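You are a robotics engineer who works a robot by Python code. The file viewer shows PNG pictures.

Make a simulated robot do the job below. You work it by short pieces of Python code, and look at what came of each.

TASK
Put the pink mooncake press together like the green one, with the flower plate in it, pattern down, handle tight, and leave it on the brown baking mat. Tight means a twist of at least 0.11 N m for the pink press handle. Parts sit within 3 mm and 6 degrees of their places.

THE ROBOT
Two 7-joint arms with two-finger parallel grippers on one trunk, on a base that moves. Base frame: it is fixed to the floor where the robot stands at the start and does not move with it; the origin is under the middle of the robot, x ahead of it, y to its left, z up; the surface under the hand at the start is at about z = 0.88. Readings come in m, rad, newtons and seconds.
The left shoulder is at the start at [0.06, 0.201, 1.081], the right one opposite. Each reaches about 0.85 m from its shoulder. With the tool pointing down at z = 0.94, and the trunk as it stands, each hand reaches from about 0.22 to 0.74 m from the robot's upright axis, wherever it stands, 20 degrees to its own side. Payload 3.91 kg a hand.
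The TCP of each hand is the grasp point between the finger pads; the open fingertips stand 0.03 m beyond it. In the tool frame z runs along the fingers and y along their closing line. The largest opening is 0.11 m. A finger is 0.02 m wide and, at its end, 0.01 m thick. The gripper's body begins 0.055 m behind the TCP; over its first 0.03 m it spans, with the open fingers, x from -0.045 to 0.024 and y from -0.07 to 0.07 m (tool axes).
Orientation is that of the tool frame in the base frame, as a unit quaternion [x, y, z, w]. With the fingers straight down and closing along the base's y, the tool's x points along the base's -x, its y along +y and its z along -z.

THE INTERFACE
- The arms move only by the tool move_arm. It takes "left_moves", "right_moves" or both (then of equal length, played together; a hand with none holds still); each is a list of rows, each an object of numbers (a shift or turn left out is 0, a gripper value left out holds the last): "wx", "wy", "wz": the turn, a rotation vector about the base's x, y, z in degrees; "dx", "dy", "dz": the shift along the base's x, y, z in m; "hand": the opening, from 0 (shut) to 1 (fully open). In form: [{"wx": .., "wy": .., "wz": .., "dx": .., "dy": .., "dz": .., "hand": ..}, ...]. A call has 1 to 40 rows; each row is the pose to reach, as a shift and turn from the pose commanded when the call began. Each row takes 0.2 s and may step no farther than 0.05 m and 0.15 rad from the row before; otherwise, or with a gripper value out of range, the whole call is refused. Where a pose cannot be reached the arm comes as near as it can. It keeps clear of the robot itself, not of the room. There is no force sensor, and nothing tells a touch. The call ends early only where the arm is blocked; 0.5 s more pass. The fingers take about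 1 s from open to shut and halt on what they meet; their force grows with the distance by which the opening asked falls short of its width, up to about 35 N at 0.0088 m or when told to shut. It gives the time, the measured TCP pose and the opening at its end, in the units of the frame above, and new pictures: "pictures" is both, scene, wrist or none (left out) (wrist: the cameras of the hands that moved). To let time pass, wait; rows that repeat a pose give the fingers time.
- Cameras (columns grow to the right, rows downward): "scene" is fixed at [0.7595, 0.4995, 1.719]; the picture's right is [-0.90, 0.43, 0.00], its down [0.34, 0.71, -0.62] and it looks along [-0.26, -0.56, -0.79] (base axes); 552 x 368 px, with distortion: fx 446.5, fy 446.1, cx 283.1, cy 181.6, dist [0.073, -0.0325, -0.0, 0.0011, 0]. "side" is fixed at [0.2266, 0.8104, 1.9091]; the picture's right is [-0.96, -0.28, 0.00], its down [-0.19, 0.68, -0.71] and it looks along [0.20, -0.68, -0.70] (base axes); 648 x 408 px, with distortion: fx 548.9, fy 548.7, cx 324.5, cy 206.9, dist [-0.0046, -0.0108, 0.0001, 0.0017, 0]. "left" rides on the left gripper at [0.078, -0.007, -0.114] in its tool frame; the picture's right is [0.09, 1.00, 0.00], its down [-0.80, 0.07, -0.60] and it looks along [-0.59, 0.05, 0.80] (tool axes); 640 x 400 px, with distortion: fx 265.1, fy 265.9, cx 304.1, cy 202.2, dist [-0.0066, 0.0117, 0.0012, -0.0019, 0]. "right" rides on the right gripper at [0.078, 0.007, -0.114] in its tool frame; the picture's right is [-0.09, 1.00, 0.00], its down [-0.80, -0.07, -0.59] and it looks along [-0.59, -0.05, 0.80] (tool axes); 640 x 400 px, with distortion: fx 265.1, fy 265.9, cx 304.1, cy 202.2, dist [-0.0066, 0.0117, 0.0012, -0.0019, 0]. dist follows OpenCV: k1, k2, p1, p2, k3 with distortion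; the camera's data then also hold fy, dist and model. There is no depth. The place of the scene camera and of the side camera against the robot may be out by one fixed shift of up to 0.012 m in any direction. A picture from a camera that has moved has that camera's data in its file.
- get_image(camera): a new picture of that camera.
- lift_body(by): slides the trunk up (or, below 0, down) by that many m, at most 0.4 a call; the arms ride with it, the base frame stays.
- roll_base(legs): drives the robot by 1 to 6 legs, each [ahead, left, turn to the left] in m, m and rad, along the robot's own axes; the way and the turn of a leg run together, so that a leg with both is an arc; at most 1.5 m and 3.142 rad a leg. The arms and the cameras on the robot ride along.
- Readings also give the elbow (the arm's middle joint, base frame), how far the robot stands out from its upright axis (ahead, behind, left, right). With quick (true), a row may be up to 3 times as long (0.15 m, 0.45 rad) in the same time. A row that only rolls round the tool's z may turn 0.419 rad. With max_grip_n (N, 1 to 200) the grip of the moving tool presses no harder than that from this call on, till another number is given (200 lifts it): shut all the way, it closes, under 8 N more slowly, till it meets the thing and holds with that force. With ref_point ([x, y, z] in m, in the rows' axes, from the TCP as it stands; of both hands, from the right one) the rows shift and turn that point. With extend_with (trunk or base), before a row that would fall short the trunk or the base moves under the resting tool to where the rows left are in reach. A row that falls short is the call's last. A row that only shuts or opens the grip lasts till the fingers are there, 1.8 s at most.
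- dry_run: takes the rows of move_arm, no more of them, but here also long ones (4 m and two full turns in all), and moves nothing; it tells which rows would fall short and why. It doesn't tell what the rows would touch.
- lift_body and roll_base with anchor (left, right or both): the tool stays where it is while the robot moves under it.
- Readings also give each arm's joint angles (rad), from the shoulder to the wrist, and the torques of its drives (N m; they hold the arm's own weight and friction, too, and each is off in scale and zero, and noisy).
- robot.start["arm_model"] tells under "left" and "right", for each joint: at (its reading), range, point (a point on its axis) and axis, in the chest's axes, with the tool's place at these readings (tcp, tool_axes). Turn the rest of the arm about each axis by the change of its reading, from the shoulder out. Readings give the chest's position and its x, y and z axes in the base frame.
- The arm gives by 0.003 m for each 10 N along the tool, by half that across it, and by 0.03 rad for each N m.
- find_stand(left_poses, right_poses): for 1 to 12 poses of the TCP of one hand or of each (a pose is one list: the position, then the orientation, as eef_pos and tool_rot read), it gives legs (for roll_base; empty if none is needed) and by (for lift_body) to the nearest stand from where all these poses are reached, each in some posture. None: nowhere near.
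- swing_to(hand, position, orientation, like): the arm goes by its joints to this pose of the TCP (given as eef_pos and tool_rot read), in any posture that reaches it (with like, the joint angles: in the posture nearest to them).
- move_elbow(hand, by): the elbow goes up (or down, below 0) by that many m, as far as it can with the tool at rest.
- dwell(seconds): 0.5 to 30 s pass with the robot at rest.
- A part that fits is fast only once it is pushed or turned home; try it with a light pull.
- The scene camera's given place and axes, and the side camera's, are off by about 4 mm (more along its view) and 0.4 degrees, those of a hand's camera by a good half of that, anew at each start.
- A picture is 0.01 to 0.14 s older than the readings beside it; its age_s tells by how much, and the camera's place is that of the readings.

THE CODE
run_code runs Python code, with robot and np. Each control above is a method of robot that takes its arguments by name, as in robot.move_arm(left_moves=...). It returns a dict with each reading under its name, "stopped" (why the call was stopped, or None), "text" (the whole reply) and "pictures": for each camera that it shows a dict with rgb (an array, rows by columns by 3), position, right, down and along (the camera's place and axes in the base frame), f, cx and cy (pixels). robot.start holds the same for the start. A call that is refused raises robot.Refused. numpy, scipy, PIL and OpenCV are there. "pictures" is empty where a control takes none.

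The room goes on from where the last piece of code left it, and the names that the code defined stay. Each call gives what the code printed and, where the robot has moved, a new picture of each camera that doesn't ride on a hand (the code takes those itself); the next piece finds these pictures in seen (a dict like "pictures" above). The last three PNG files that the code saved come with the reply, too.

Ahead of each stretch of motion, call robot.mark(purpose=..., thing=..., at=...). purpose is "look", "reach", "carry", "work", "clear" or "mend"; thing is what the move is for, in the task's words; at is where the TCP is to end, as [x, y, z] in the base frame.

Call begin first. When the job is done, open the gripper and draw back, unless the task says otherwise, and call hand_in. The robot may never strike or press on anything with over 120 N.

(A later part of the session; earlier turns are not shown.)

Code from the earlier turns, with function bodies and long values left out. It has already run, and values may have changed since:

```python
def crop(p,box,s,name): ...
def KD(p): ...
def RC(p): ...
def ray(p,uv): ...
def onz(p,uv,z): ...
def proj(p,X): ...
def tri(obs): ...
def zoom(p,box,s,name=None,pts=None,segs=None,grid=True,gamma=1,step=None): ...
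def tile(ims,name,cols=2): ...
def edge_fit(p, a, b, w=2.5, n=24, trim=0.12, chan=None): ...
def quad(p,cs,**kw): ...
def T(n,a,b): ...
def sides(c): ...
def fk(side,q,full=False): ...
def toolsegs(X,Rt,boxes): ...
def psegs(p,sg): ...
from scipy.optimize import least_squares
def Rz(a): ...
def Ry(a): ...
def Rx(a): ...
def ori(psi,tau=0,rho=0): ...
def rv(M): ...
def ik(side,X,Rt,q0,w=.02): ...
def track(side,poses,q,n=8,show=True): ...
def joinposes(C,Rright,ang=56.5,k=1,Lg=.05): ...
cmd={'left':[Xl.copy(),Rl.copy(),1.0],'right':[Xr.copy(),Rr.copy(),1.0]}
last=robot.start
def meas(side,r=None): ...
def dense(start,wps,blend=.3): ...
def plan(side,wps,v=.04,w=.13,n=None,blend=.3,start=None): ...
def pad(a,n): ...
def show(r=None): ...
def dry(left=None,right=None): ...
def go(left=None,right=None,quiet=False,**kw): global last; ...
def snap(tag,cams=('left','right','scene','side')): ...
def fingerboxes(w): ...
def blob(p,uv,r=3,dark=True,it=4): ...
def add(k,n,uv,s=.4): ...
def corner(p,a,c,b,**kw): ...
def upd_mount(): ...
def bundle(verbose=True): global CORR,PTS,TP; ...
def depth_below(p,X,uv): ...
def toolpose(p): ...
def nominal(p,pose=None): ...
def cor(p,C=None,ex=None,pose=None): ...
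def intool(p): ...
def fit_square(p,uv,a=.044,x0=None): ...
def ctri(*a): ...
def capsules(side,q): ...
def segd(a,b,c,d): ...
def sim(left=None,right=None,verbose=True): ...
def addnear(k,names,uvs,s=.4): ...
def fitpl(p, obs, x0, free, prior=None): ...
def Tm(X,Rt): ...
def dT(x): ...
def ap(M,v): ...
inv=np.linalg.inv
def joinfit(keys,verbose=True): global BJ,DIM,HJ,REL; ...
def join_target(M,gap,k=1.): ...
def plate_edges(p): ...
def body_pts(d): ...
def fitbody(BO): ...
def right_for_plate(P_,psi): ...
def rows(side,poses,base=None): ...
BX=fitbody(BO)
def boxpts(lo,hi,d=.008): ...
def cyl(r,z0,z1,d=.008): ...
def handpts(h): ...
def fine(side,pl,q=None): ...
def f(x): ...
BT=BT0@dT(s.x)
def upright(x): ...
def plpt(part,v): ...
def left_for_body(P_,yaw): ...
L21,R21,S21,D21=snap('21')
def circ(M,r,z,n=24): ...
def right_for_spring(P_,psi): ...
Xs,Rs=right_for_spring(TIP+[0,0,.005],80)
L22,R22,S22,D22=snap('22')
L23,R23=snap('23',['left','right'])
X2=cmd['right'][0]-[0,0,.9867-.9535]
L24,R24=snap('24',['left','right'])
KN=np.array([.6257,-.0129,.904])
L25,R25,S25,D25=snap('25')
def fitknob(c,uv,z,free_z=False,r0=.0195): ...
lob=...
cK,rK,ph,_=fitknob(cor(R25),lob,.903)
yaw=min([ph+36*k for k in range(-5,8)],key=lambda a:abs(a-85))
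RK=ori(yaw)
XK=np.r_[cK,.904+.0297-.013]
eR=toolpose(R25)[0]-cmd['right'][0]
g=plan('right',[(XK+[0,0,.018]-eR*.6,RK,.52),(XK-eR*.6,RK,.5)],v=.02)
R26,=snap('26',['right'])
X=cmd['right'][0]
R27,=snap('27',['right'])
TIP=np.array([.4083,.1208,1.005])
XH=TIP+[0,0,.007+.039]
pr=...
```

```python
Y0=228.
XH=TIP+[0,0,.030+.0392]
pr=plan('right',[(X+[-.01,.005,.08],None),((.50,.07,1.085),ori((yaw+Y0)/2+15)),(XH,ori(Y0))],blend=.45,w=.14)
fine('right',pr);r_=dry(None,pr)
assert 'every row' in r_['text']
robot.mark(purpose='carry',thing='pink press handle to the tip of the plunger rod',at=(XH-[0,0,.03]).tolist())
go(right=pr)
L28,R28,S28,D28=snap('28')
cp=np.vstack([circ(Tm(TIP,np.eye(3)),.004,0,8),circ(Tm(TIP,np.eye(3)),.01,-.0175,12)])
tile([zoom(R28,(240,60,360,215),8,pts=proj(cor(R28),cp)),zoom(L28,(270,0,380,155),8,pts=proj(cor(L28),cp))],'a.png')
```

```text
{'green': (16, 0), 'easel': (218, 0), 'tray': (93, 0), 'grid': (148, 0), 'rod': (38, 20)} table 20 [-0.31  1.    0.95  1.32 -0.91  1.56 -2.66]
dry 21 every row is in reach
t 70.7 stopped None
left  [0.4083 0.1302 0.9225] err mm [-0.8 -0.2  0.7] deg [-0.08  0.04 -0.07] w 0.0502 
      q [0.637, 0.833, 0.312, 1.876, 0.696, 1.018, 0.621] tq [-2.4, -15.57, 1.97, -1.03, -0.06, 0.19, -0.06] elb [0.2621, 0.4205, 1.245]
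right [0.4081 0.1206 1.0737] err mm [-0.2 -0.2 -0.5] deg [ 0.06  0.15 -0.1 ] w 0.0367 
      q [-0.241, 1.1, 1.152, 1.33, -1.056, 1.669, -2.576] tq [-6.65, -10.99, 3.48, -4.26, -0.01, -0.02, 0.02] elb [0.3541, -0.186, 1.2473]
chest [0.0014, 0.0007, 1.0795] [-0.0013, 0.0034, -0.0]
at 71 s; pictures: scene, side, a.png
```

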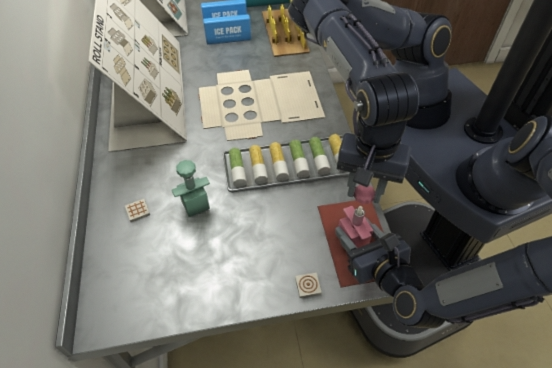

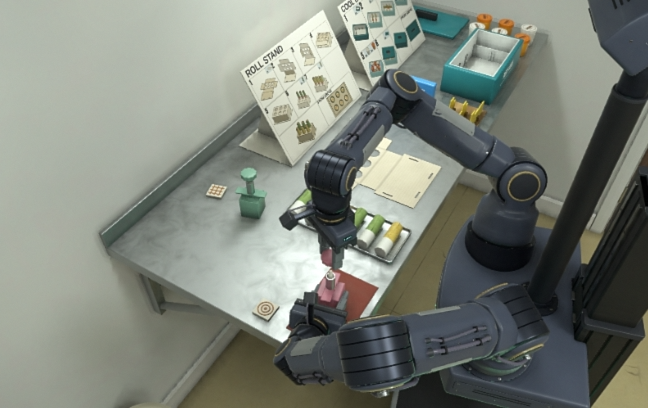

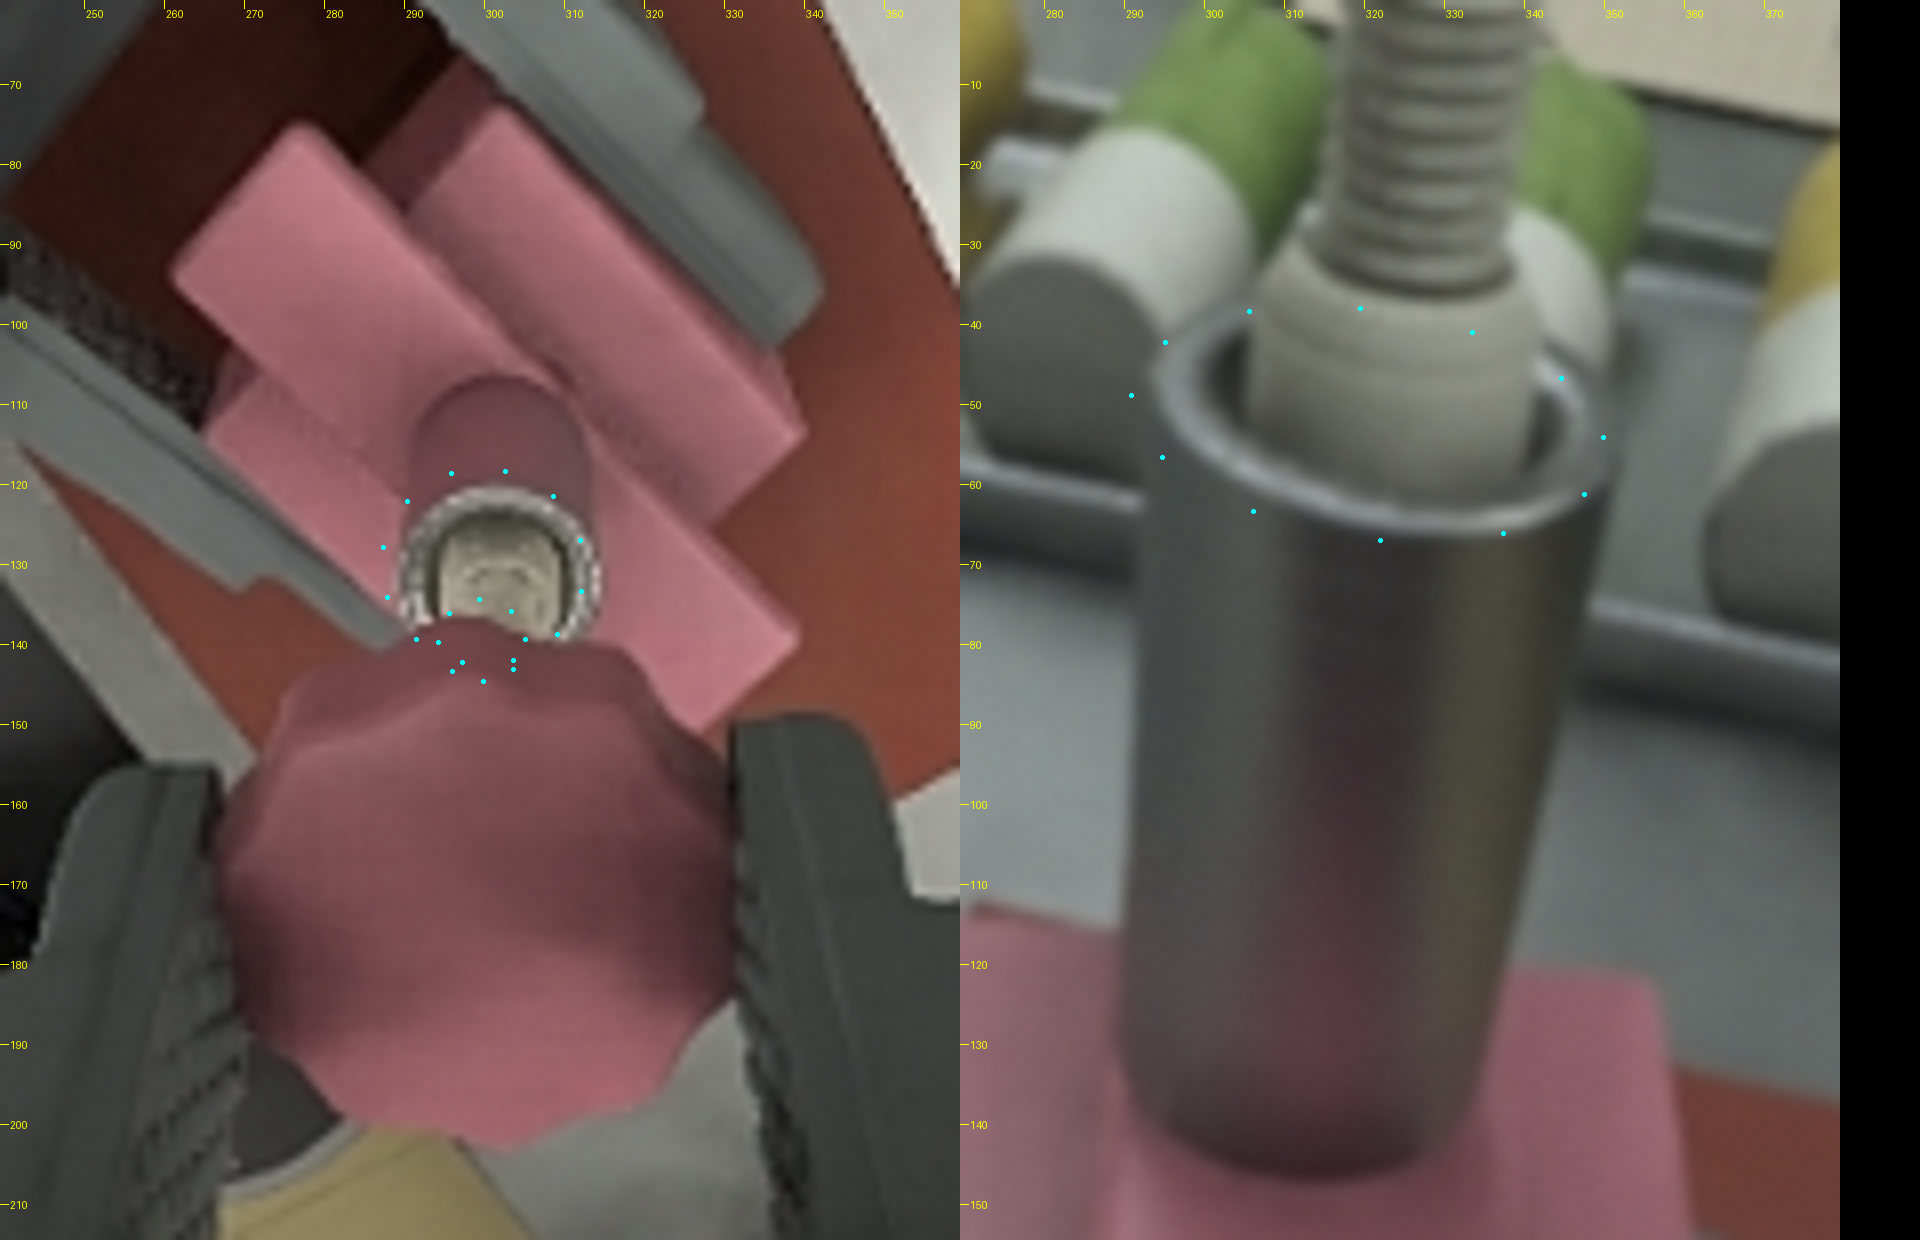

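```python
upd_mount()
Xm,Rm=toolpose(R28);print(Xm,Xm-cmd['right'][0],np.degrees(rv(Rm@cmd['right'][1].T)))
c=cor(R28)
for n,uv,z in[('spring top',(301.8,132.2),.9878),('shoulder',(301.9,134.4),.992)]:
    W=onz(c,uv,z);print(n,W,'tool',Rm.T@(W-Xm))
B28=[(('w',1,1),(260.4,93.5)),(('w',1,-1),(276.8,74.2)),(('w',-1,-1),(339.7,139.3)),(('t',1,-1),(302,72)),(('t',-1,-1),(340.5,113.7)),(('t',1,1),(264.8,113.8))]
o=body_pts(BX[4:])
s=least_squares(lambda x:np.r_[np.concatenate([proj(c,ap(Tm(x[:3],Rz(x[3])),o[k]))[0]-uv for k,uv in B28])/.4,(x[2]-.8835)/.001],[.408,.12,.8835,88],x_scale=[.001]*3+[1]);print(s.x,s.fun.round(1))
print('left-hand body',np.mean([(Tm(*toolpose(p))@BT)[:3,3] for p in(L21,L22,L23,L24,L25,L28)],0))
# rod in the left camera against the body's axis
Mb=Tm(*toolpose(L28))@BT;print(proj(cor(L28),ap(Mb,[[0,0,.0695],[0,0,.104],[0,0,.109],[0,0,.118]])))
lob=[(296.3,144.5),(318,149),(331,164),(320.5,197),(302.5,203),(283.5,199.5),(267,167.5),(276.5,152)]
for z in(.0165,.0175,.0185): print(z,fitknob(intool(R28),lob,z))
```

```text
[0.4085 0.1201 1.074 ] [ 0.0002 -0.0007 -0.0002] [-0.0301  0.1227 -0.1386]
spring top [0.4085 0.1189 0.9878] tool [-0.0007  0.0009  0.0862]
shoulder [0.4085 0.1187 0.992 ] tool [-0.0009  0.001   0.082 ]
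[ 0.4086  0.1187  0.8839 87.8664] [ 0.   0.6  0.9  0.3  0.7 -0.6  0.2  0.2 -0.9 -0.1 -1.1 -0.6  0.4]
left-hand body [0.4078 0.1195 0.8834]
[[312.0432 131.8017]
 [323.0646  51.0436]
 [325.252   34.9359]
 [329.7651   1.6169]]
0.0165 (array([0.001 , 0.0001]), np.float64(0.019372280555689767), np.float64(0.7115676838038572), np.float64(0.0006781088045105903))
0.0175 (array([0.0004, 0.0001]), np.float64(0.019519224042470452), np.float64(0.711576212159905), np.float64(0.000683249752932655))
0.0185 (array([-0.0002, -0.    ]), np.float64(0.01966616797385549), np.float64(0.7115676819321072), np.float64(0.0006883960629976739))
at 71 s; pictures: none, as the robot has not moved
```

```python
XA=cmd['right'][0]+[-.0001,-.0014,0];RY=cmd['right'][1]
X1=XA-[0,0,.024];X2=XA-[0,0,.032]
g=plan('right',[(X1,RY)],v=.012,n=3)[:-1]+plan('right',[(X2,RY)],v=.0025,start=(X1,RY,0.))
go(right=g)
L29,R29,S29,D29=snap('29')
print(toolpose(R29)[0],toolpose(R29)[0]-X2)
tile([zoom(R29,(240,100,360,215),7),zoom(L29,(270,0,390,100),8)],'a.png')
```

```text
t 73.2 stopped None
left  [0.4082 0.1302 0.9225] err mm [-0.9 -0.2  0.7] deg [-0.31  0.05 -0.07] w 0.0502 
      q [0.637, 0.833, 0.312, 1.876, 0.696, 1.018, 0.621] tq [-2.31, -15.53, 2.05, -1.0, 0.0, 0.21, -0.07] elb [0.2621, 0.4205, 1.245]
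right [0.4071 0.1197 1.0413] err mm [-1.1  0.3 -0.9] deg [ 0.06  0.15 -0.2 ] w 0.0367 
      q [-0.211, 1.143, 1.14, 1.386, -1.098, 1.614, -2.55] tq [-6.33, -10.76, 3.67, -4.07, -0.02, -0.13, -0.03] elb [0.3635, -0.1905, 1.2333]
chest [0.0014, 0.0007, 1.0796] [-0.0013, 0.0034, -0.0]
[0.4081 0.12   1.0417] [-0.0001  0.0006 -0.0005]
at 73 s; pictures: scene, side, a.png
```

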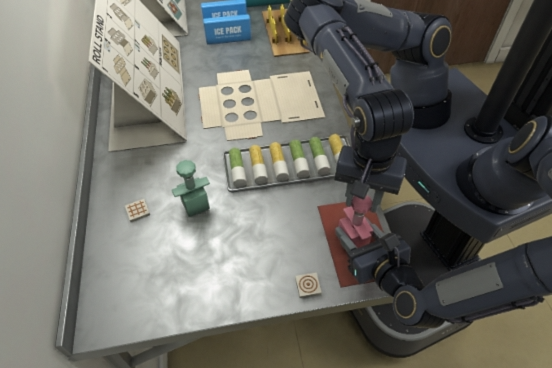

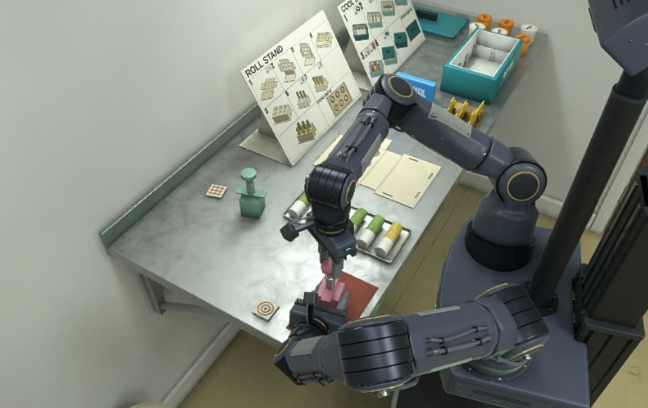

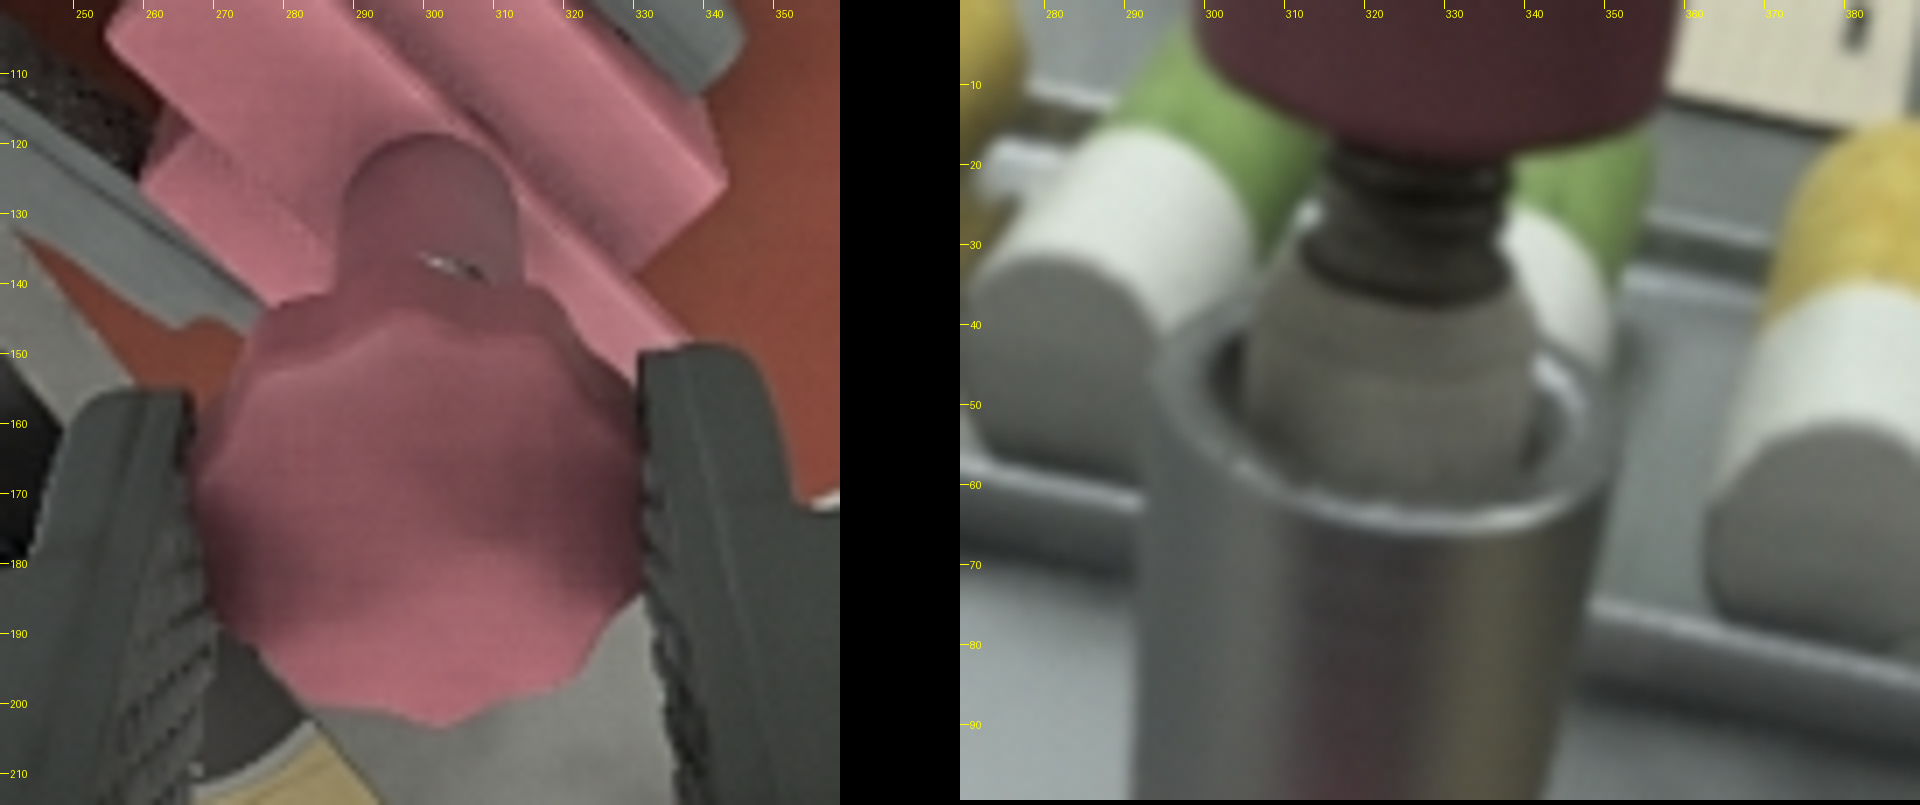

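```python
def neck(p):
    im=p['rgb'].astype(float);red=(im[...,0]-im[...,1])/(im.sum(2)+20);o=[]
    for u in(312,329,345):
        col=red[:62,u-2:u+3].mean(1);hi=col[:4].mean();i=np.where(col<hi*.5)[0]
        o.append(round(float(i[0]-1+(col[i[0]-1]-hi*.5)/(col[i[0]-1]-col[i[0]])),1) if len(i) and i[0]>0 else None)
    return o
def state(tag):
    Lp,Rp_=snap(tag,['left','right']);X,Rt=toolpose(Rp_)
    print(tag,'t',last['time_s'],'tcp',X,'err',((X-cmd['right'][0])*1e3).round(1),'yaw err',round(np.degrees(rv(Rt@cmd['right'][1].T))[2],2),'w',last['right_width'],'q7',last['right_joint angles'][6],'tqR',last['right_joint torques'],'tqL',last['left_joint torques'],'neck',neck(Lp))
    return Lp,Rp_
print(neck(L29))
X3=X2-[0,0,.004]
go(right=plan('right',[(X3,RY)],v=.0014),quiet=True)
L30,R30=state('30')
tile([zoom(R30,(240,100,360,215),7),zoom(L30,(270,0,390,100),8)],'a.png')
```

```text
[13.9, 20.4, 16.9]
30 t 74.3 tcp [0.4085 0.1196 1.0404] err [0.3 0.2 2.2] yaw err -0.2 w 0.0367 q7 -2.55 tqR [-5.14, -9.84, 2.83, -3.87, -0.18, -0.42, -0.1] tqL [-2.47, -15.55, 2.13, -0.96, -0.08, 0.31, -0.08] neck [21.7, 26.7, 24.1]
at 74 s; pictures: scene, side, a.png
```

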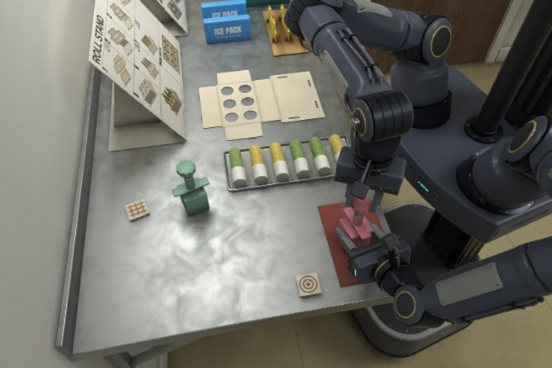

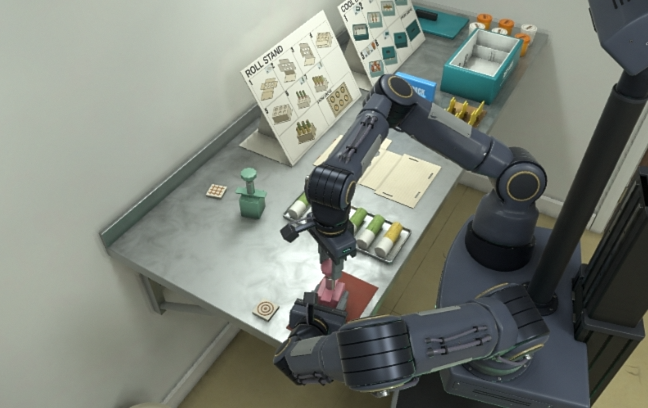

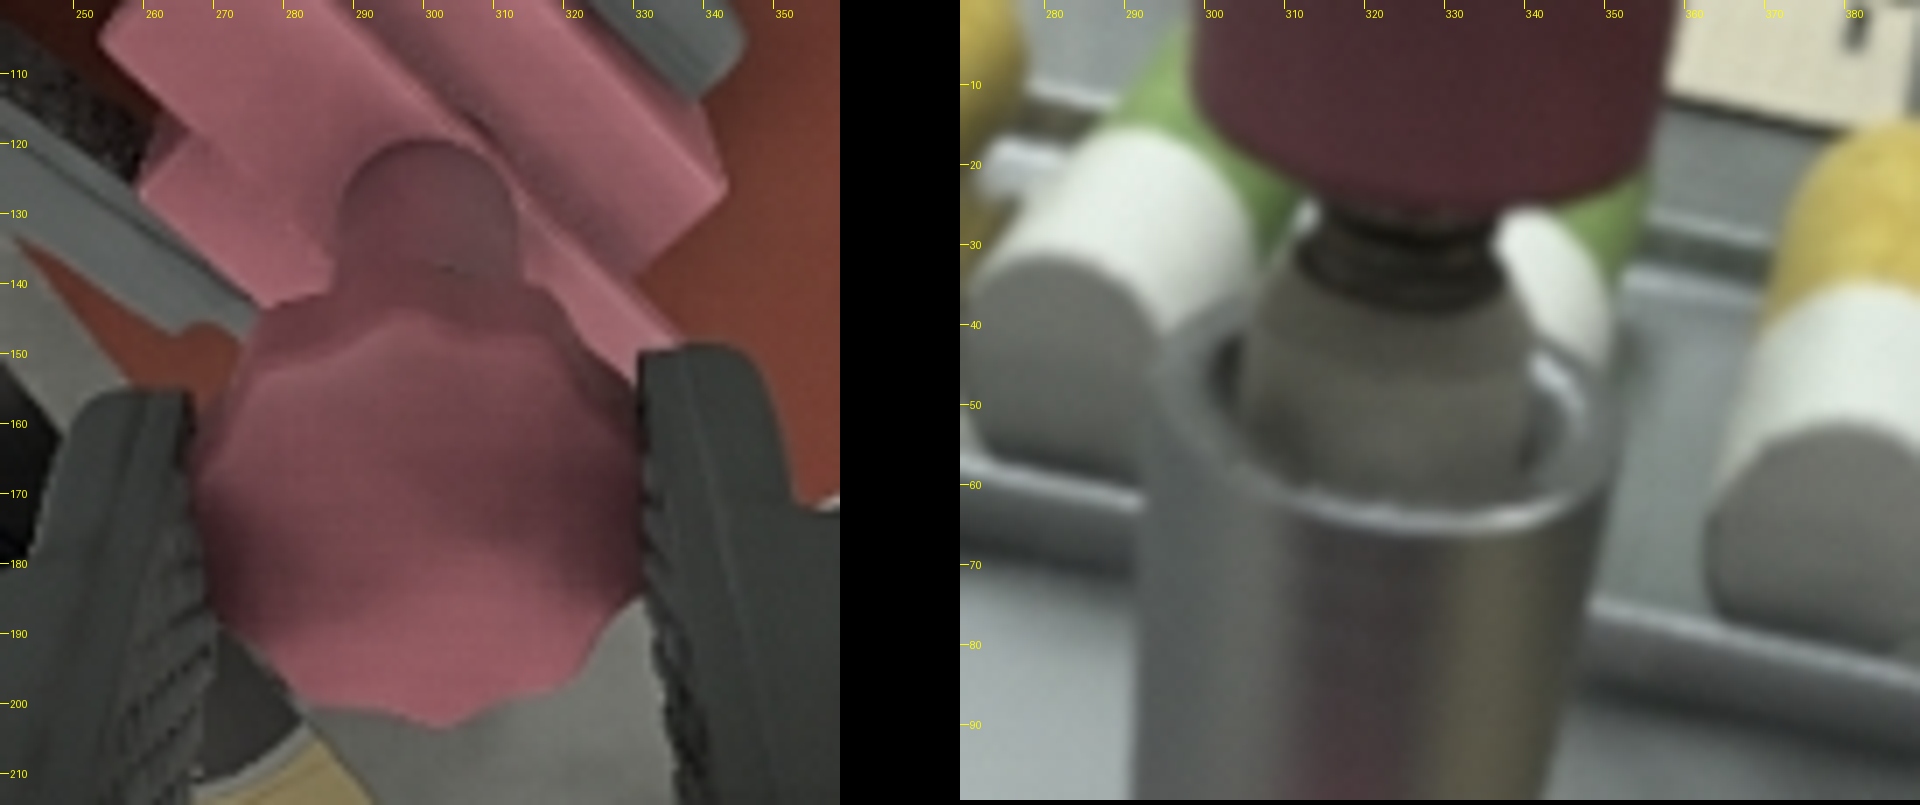

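```python
YAW=Y0
def roll(dyaw,dz=0.,h=None,step=22.,ramp=True):
    global YAW
    X0_,_,h0=cmd['right'];h=h0 if h is None else h
    N=int(np.ceil(abs(dyaw)/step))+(1 if ramp else 0)
    sp=np.ones(N)
    if ramp and N>2: sp[0]=sp[-1]=.5
    s=np.cumsum(sp)/sp.sum()
    return [(X0_+[0,0,dz*t],ori(YAW+dyaw*t),h) for t in s]
def rollrows(dyaw,dz=0.,h=None,step=22.,**kw):
    global YAW
    g=roll(dyaw,dz,h,step);r=go(right=g,quiet=True,**kw);YAW+=dyaw;return r
robot.mark(purpose='work',thing='screw the pink press handle onto the rod',at=X3.tolist())
print(dry(None,roll(-315))['text'])
rollrows(-144,step=18)
L31,R31=state('31')
tile([zoom(R31,(240,100,360,215),7),zoom(L31,(270,0,390,100),8)],'a.png')
```

```text
dry 16 every row is in reach
every row is in reach
31 t 76.6 tcp [0.4079 0.1208 1.0392] err [-0.3  1.4  1. ] yaw err 0.09 w 0.0364 q7 -0.188 tqR [-4.93, -9.69, 1.96, -4.87, 0.1, -0.13, 0.02] tqL [-2.44, -16.12, 2.09, -0.86, -0.05, 0.24, -0.04] neck [22.7, 29.1, 25.4]
at 77 s; pictures: scene, side, a.png
```

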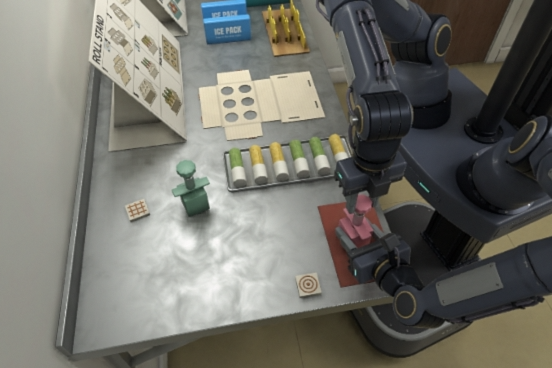

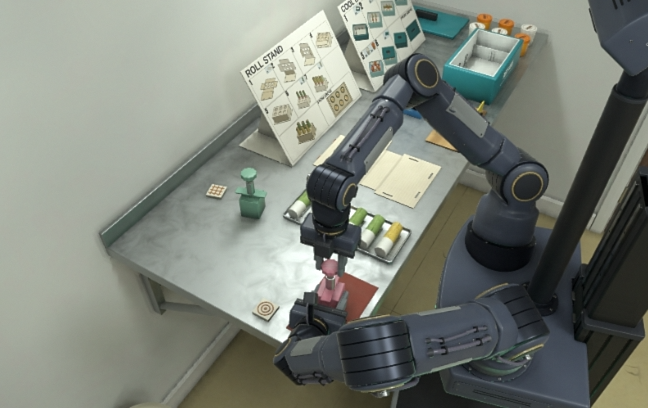

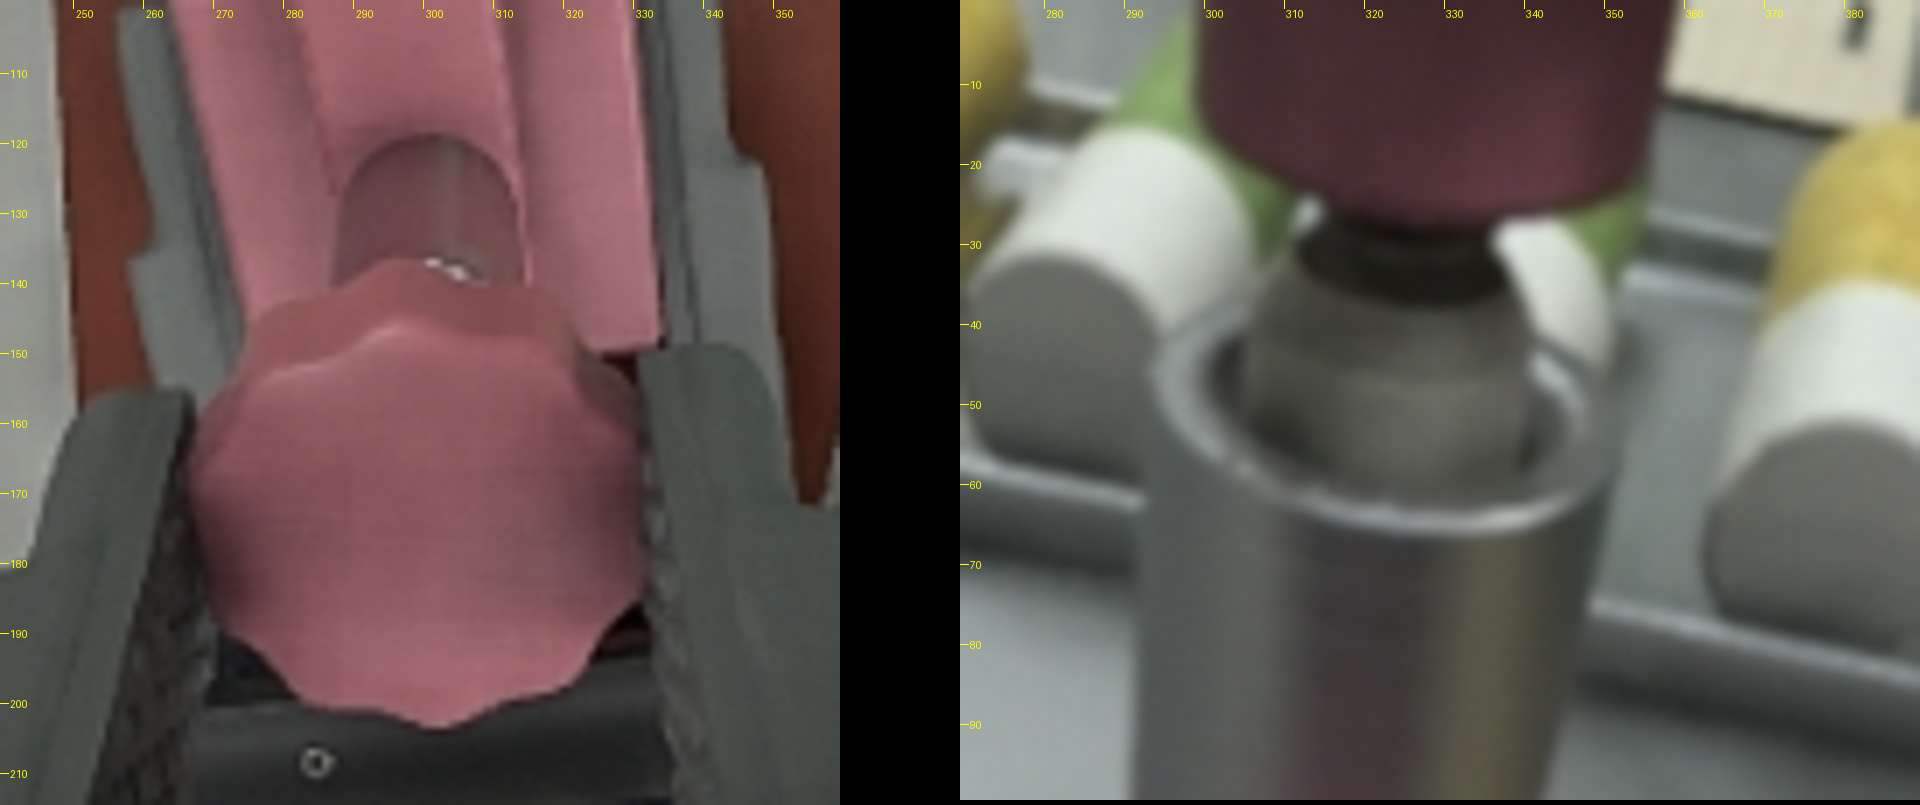

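```python
rollrows(-168)
L32,R32=state('32')
def regrip(back=324.,dz=-.001,grip=10,dxy=(0,0)):
    global YAW
    X0_,R0_,_=cmd['right']
    go(right=[(X0_,R0_,.46)],quiet=True)
    X1_=X0_+[dxy[0],dxy[1],dz]
    go(right=[(X1_,R0_,.46)] if False else [(X0_+(X1_-X0_)*1.,ori(YAW+4),.46)],quiet=True) if False else None
    g=roll(back,0.,.46,step=23.)
    g.append((X1_,g[-1][1],.46));g.append((X1_,g[-1][1],0.))
    go(right=g,quiet=True,max_grip_n=grip);YAW+=back
tile([zoom(R32,(240,100,360,215),7),zoom(L32,(270,0,390,100),8)],'a.png')
```

```text
32 t 78.9 tcp [0.4099 0.1201 1.0393] err [1.7 0.7 1.1] yaw err -0.32 w 0.0364 q7 2.463 tqR [-4.33, -9.47, 0.99, -8.19, -0.1, -0.26, -0.06] tqL [-2.3, -15.77, 2.14, -0.78, 0.07, 0.18, -0.07] neck [25.8, 31.2, 27.5]
at 79 s; pictures: scene, side, a.png
```

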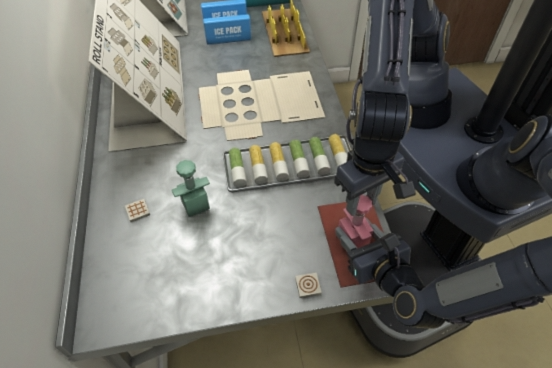

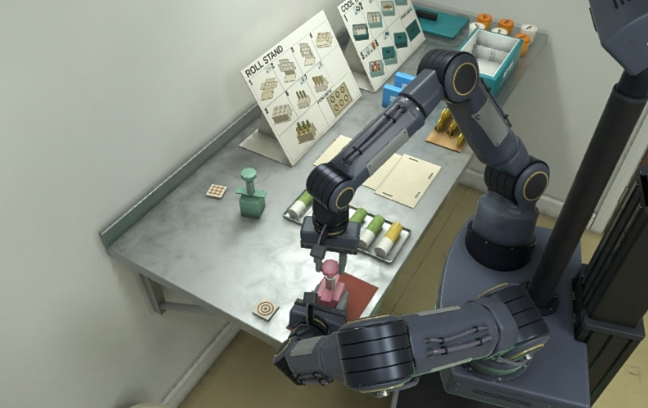

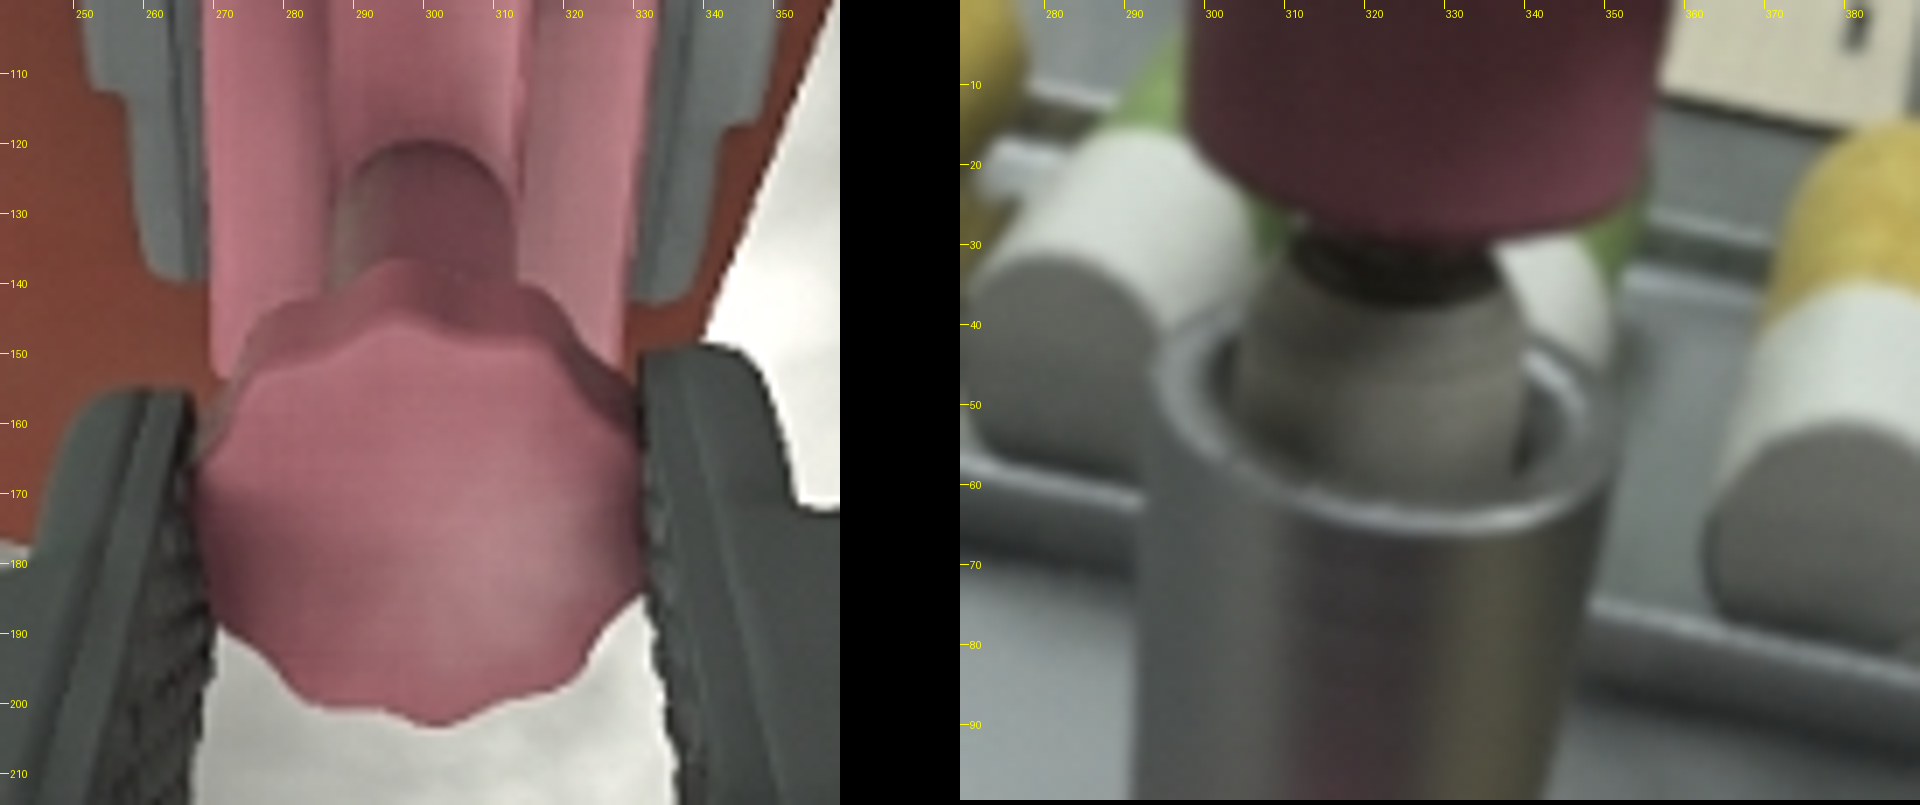

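```python
def regrip(back=324.,dz=-.001,grip=10,dxy=(0,0)):
    global YAW
    X0_,R0_,_=cmd['right'];X1_=X0_+[dxy[0],dxy[1],dz]
    g=[(X0_,R0_,.46)]+roll(back,0.,.46,step=23.)
    if np.linalg.norm(X1_-X0_)>0:
        # last few degrees together with the small shift
        g=[(X0_,R0_,.46)]+roll(back-6,0.,.46,step=23.)+[(X1_,ori(YAW+back),.46)]
    r=dry(None,g);assert 'every row' in r['text']
    go(right=g,quiet=True);YAW+=back
    go(right=[(X1_,ori(YAW),0.)],quiet=True,max_grip_n=grip)
regrip(324,dz=-.0006,dxy=(0,.0003))
L33,R33=state('33');print(last['right_elbow'],last['right_joint angles'])
for a in(-360,-342): dry(None,roll(a))
tile([zoom(R33,(240,100,360,215),7),zoom(L33,(270,0,390,100),8)],'a.png')
```

```text
dry 17 every row is in reach
33 t 85.3 tcp [0.4088 0.1201 1.0393] err [0.6 0.4 1.7] yaw err 0.01 w 0.0366 q7 -2.752 tqR [-6.32, -11.0, 3.82, -3.99, 0.01, 0.09, -0.01] tqL [-2.38, -15.84, 2.04, -0.97, -0.03, 0.18, -0.07] neck [22.1, 27.7, 24.4]
[0.3668, -0.1883, 1.2248] [-0.194, 1.171, 1.169, 1.391, -1.129, 1.627, -2.752]
dry 18 every row is in reach
dry 17 every row is in reach
at 85 s; pictures: scene, side, a.png
```

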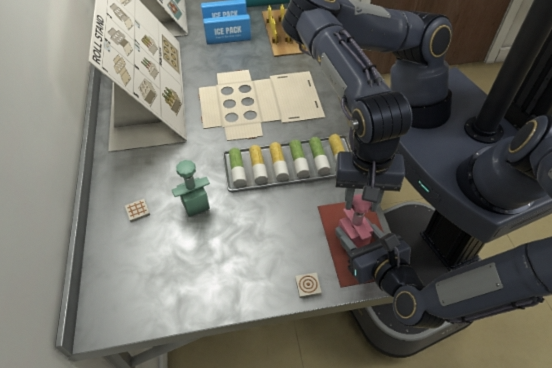

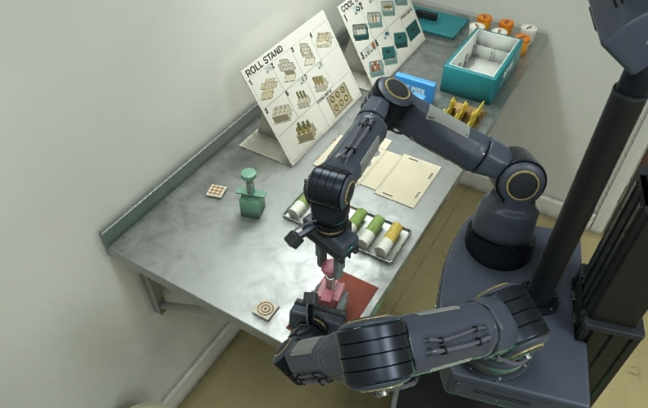

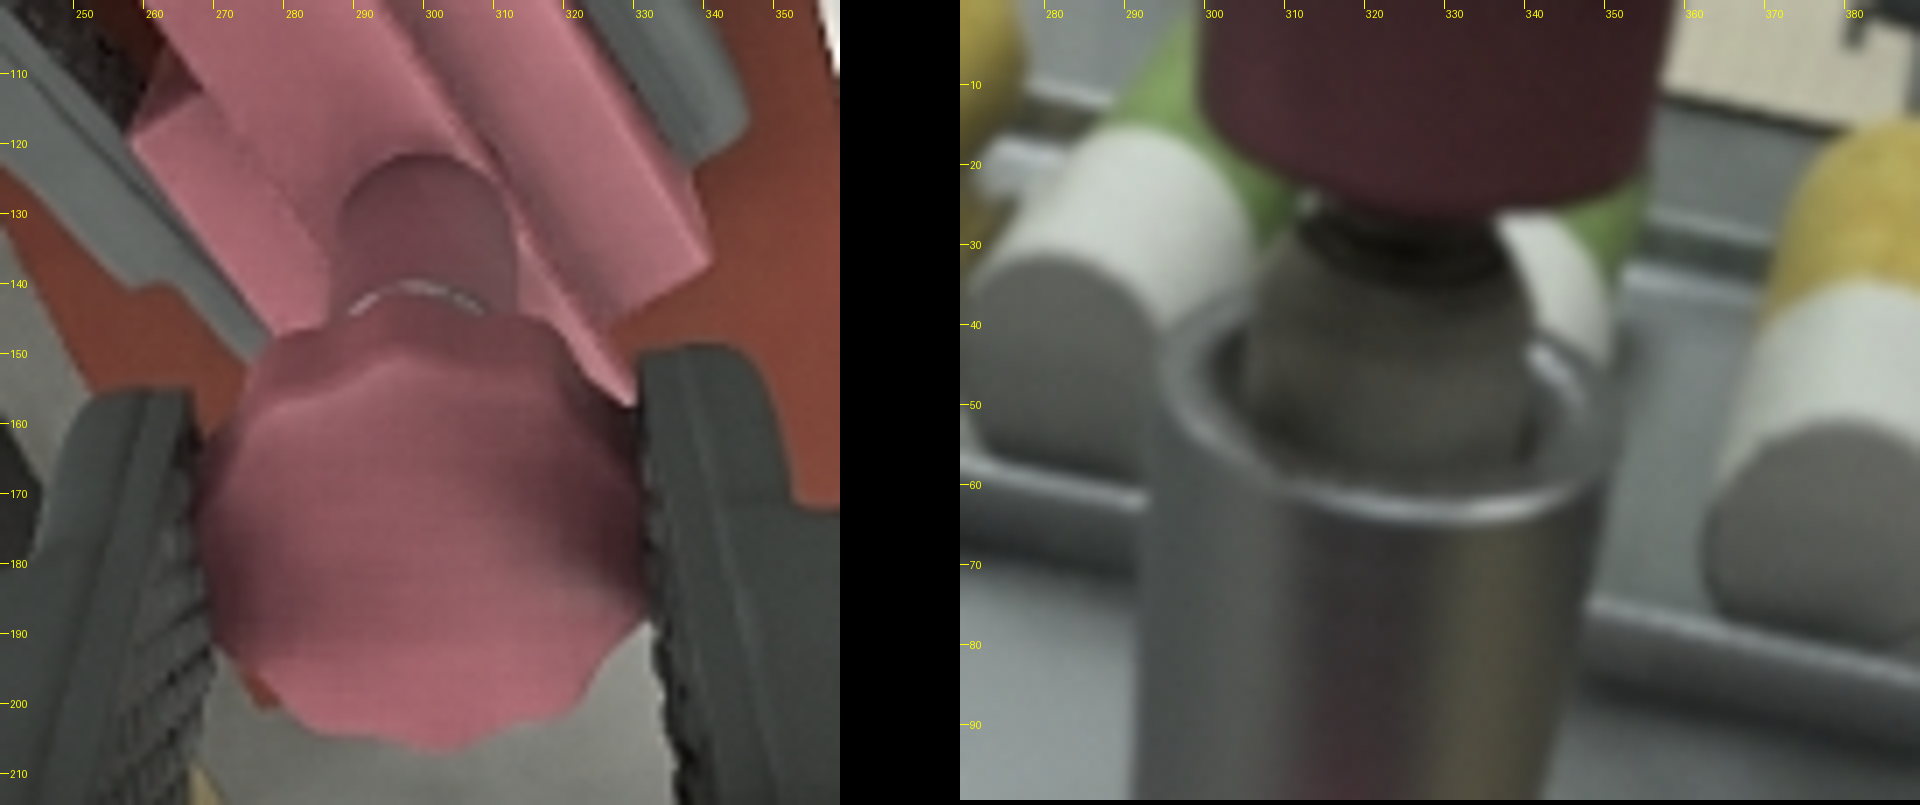

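```python
def knob_sil(p):
    # far edge of the handle's top against the background, and near edge, in the right camera
    pass
def knobpos(Rp_,Lp,lob,neckv,necku):
    TR=Tm(*toolpose(Rp_));TL=Tm(*toolpose(Lp));cR=cor(Rp_);cL=cor(Lp)
    def f(x):
        cc,r,ph,_=fitknob(cR,lob,x[2]+.0218)
        ring=proj(cL,circ(Tm(x,np.eye(3)),x0r,0,90));i=np.argmax(ring[:,1])
        return np.r_[(cc-x[:2])/.0004,(ring[i,1]-neckv)/.5,((ring[:,0].min()+ring[:,0].max())/2-necku)/.5]
    s=least_squares(f,[.408,.12,.998],x_scale=.001,diff_step=1e-4);return s.x,(inv(TR)@np.r_[s.x+[0,0,.0218],1])[:3],s.fun.round(1)
x0r=.0098
lob0=[(296.3,144.5),(318,149),(320.5,197),(302.5,203),(283.5,199.5),(276.5,152)]
print(knobpos(R30,L30,lob0,25.7,326.8))
print(knobpos(R32,L32,[(296.3,145.3),(317.5,149.5),(320.5,197),(302.5,203.3),(283.5,199.5),(276.5,152.5)],30.2,326.3))
print(knobpos(R33,L33,[(296.3,149.3),(317.5,153.5),(320.3,201.3),(302.5,207),(283.5,203.5),(277,157)],26.7,327.5))
for p in(L28,L30,L31,L32,L33): print((Tm(*toolpose(p))@BT)[:3,3])
tile([zoom(p,(280,0,370,160),5) for p in(L30,L32,L33)],'a.png',3)
tile([zoom(p,(230,60,370,215),5) for p in(R30,R33)],'b.png',2)
```

```text
(array([0.4078, 0.1187, 0.9983]), array([-0.0011,  0.0001,  0.0203]), array([-1. , -0.1, -0.1,  0.4]))
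(array([0.4081, 0.1185, 0.997 ]), array([-0.0014, -0.0019,  0.0206]), array([ 4.1, -0.6, -0.3, -1.6]))
(array([0.4071, 0.1166, 0.9973]), array([-0.0039,  0.0004,  0.0202]), array([-2.6, -0.1, -0.2,  1. ]))
[0.4075 0.1198 0.8833]
[0.4075 0.1197 0.8834]
[0.4074 0.1199 0.8834]
[0.4074 0.1198 0.8834]
[0.4074 0.1199 0.8834]
at 85 s; pictures: a.png, b.png
```

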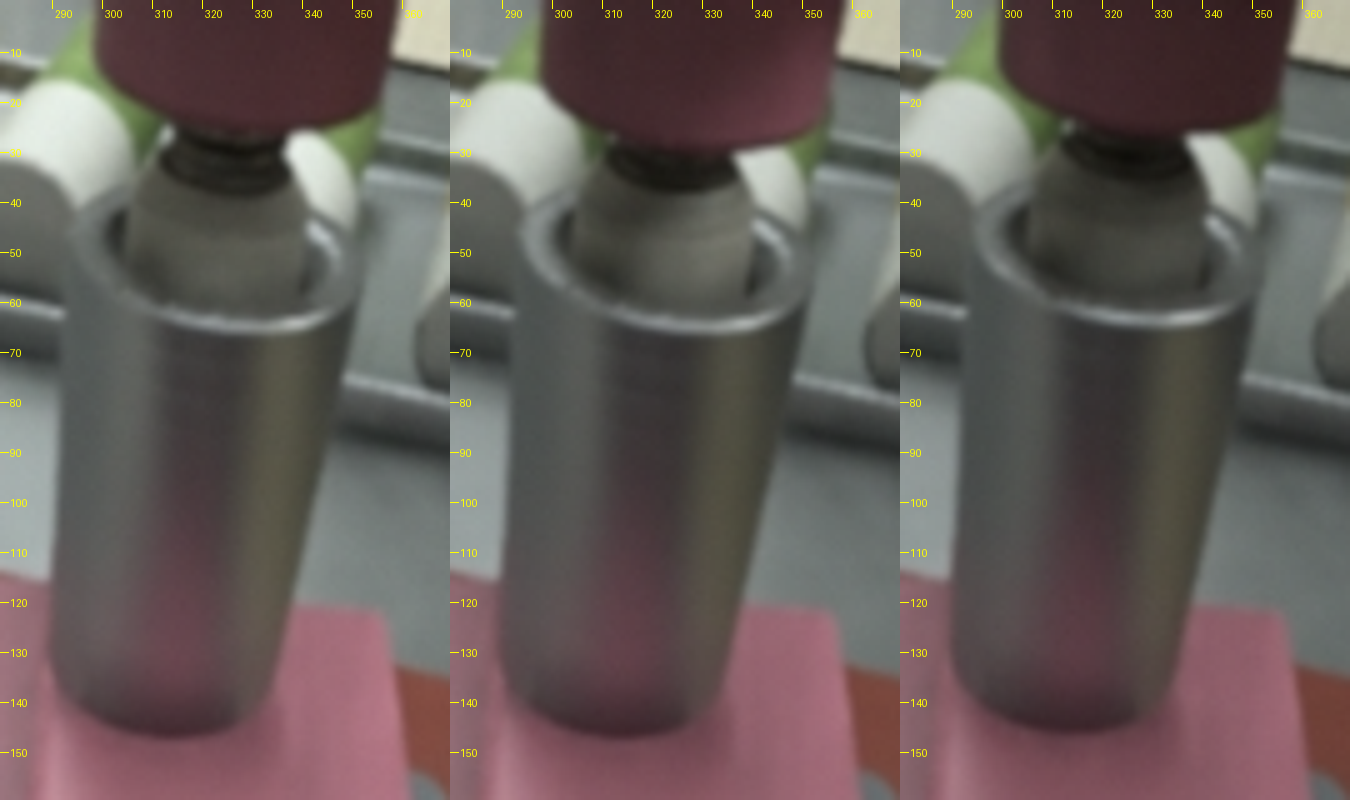

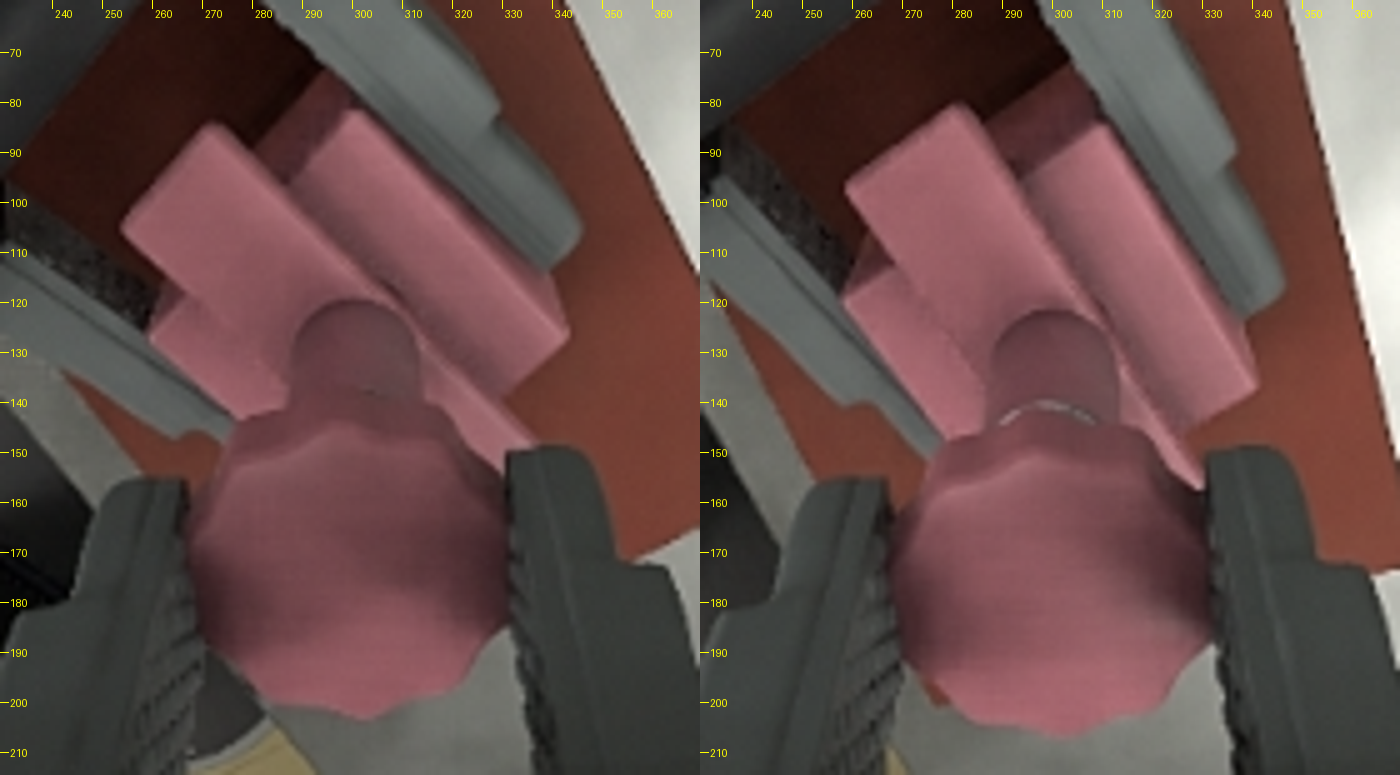

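```python
KC=np.array([.4079,.1192])
def turn(dyaw,off=0.,dz=0.,step=22.,z0=None,**kw):
    global YAW
    X0_,R0_,h=cmd['right'];N=int(np.ceil(abs(dyaw)/step))+1;sp=np.ones(N);sp[0]=sp[-1]=.5;s=np.cumsum(sp)/sp.sum();g=[]
    K0=(X0_+R0_@np.array([off,0,0]))[:2]
    for i,t in enumerate(s):
        Rt=ori(YAW+dyaw*t);K=K0+(KC-K0)*min(1,(i+1)/3)
        g.append((np.r_[K,X0_[2]+dz*t]-Rt@np.array([off,0,0]),Rt,h))
    try: go(right=g,quiet=True,**kw)
    except robot.Refused as e:
        print('refused:',e);return False
    YAW+=dyaw;return True
ok=turn(-360,off=-.0024,dz=-.0008)
if ok:
    L34,R34=state('34');print(last['right_elbow'],last['right_joint angles'])
    tile([zoom(R34,(240,100,360,215),7),zoom(L34,(270,0,390,100),8)],'a.png')
```

```text
34 t 89.4 tcp [0.4082 0.1223 1.0374] err [-0.9  1.   0.6] yaw err -0.27 w 0.0366 q7 2.988 tqR [-3.97, -9.15, 0.32, -8.42, 0.02, -0.14, -0.04] tqL [-2.22, -15.52, 2.11, -0.98, 0.04, 0.33, -0.11] neck [32.3, 35.8, 31.6]
[0.2262, -0.1043, 1.3584] [-0.848, 0.829, -0.079, 1.384, -0.201, 1.189, 2.988]
at 89 s; pictures: scene, side, a.png
```

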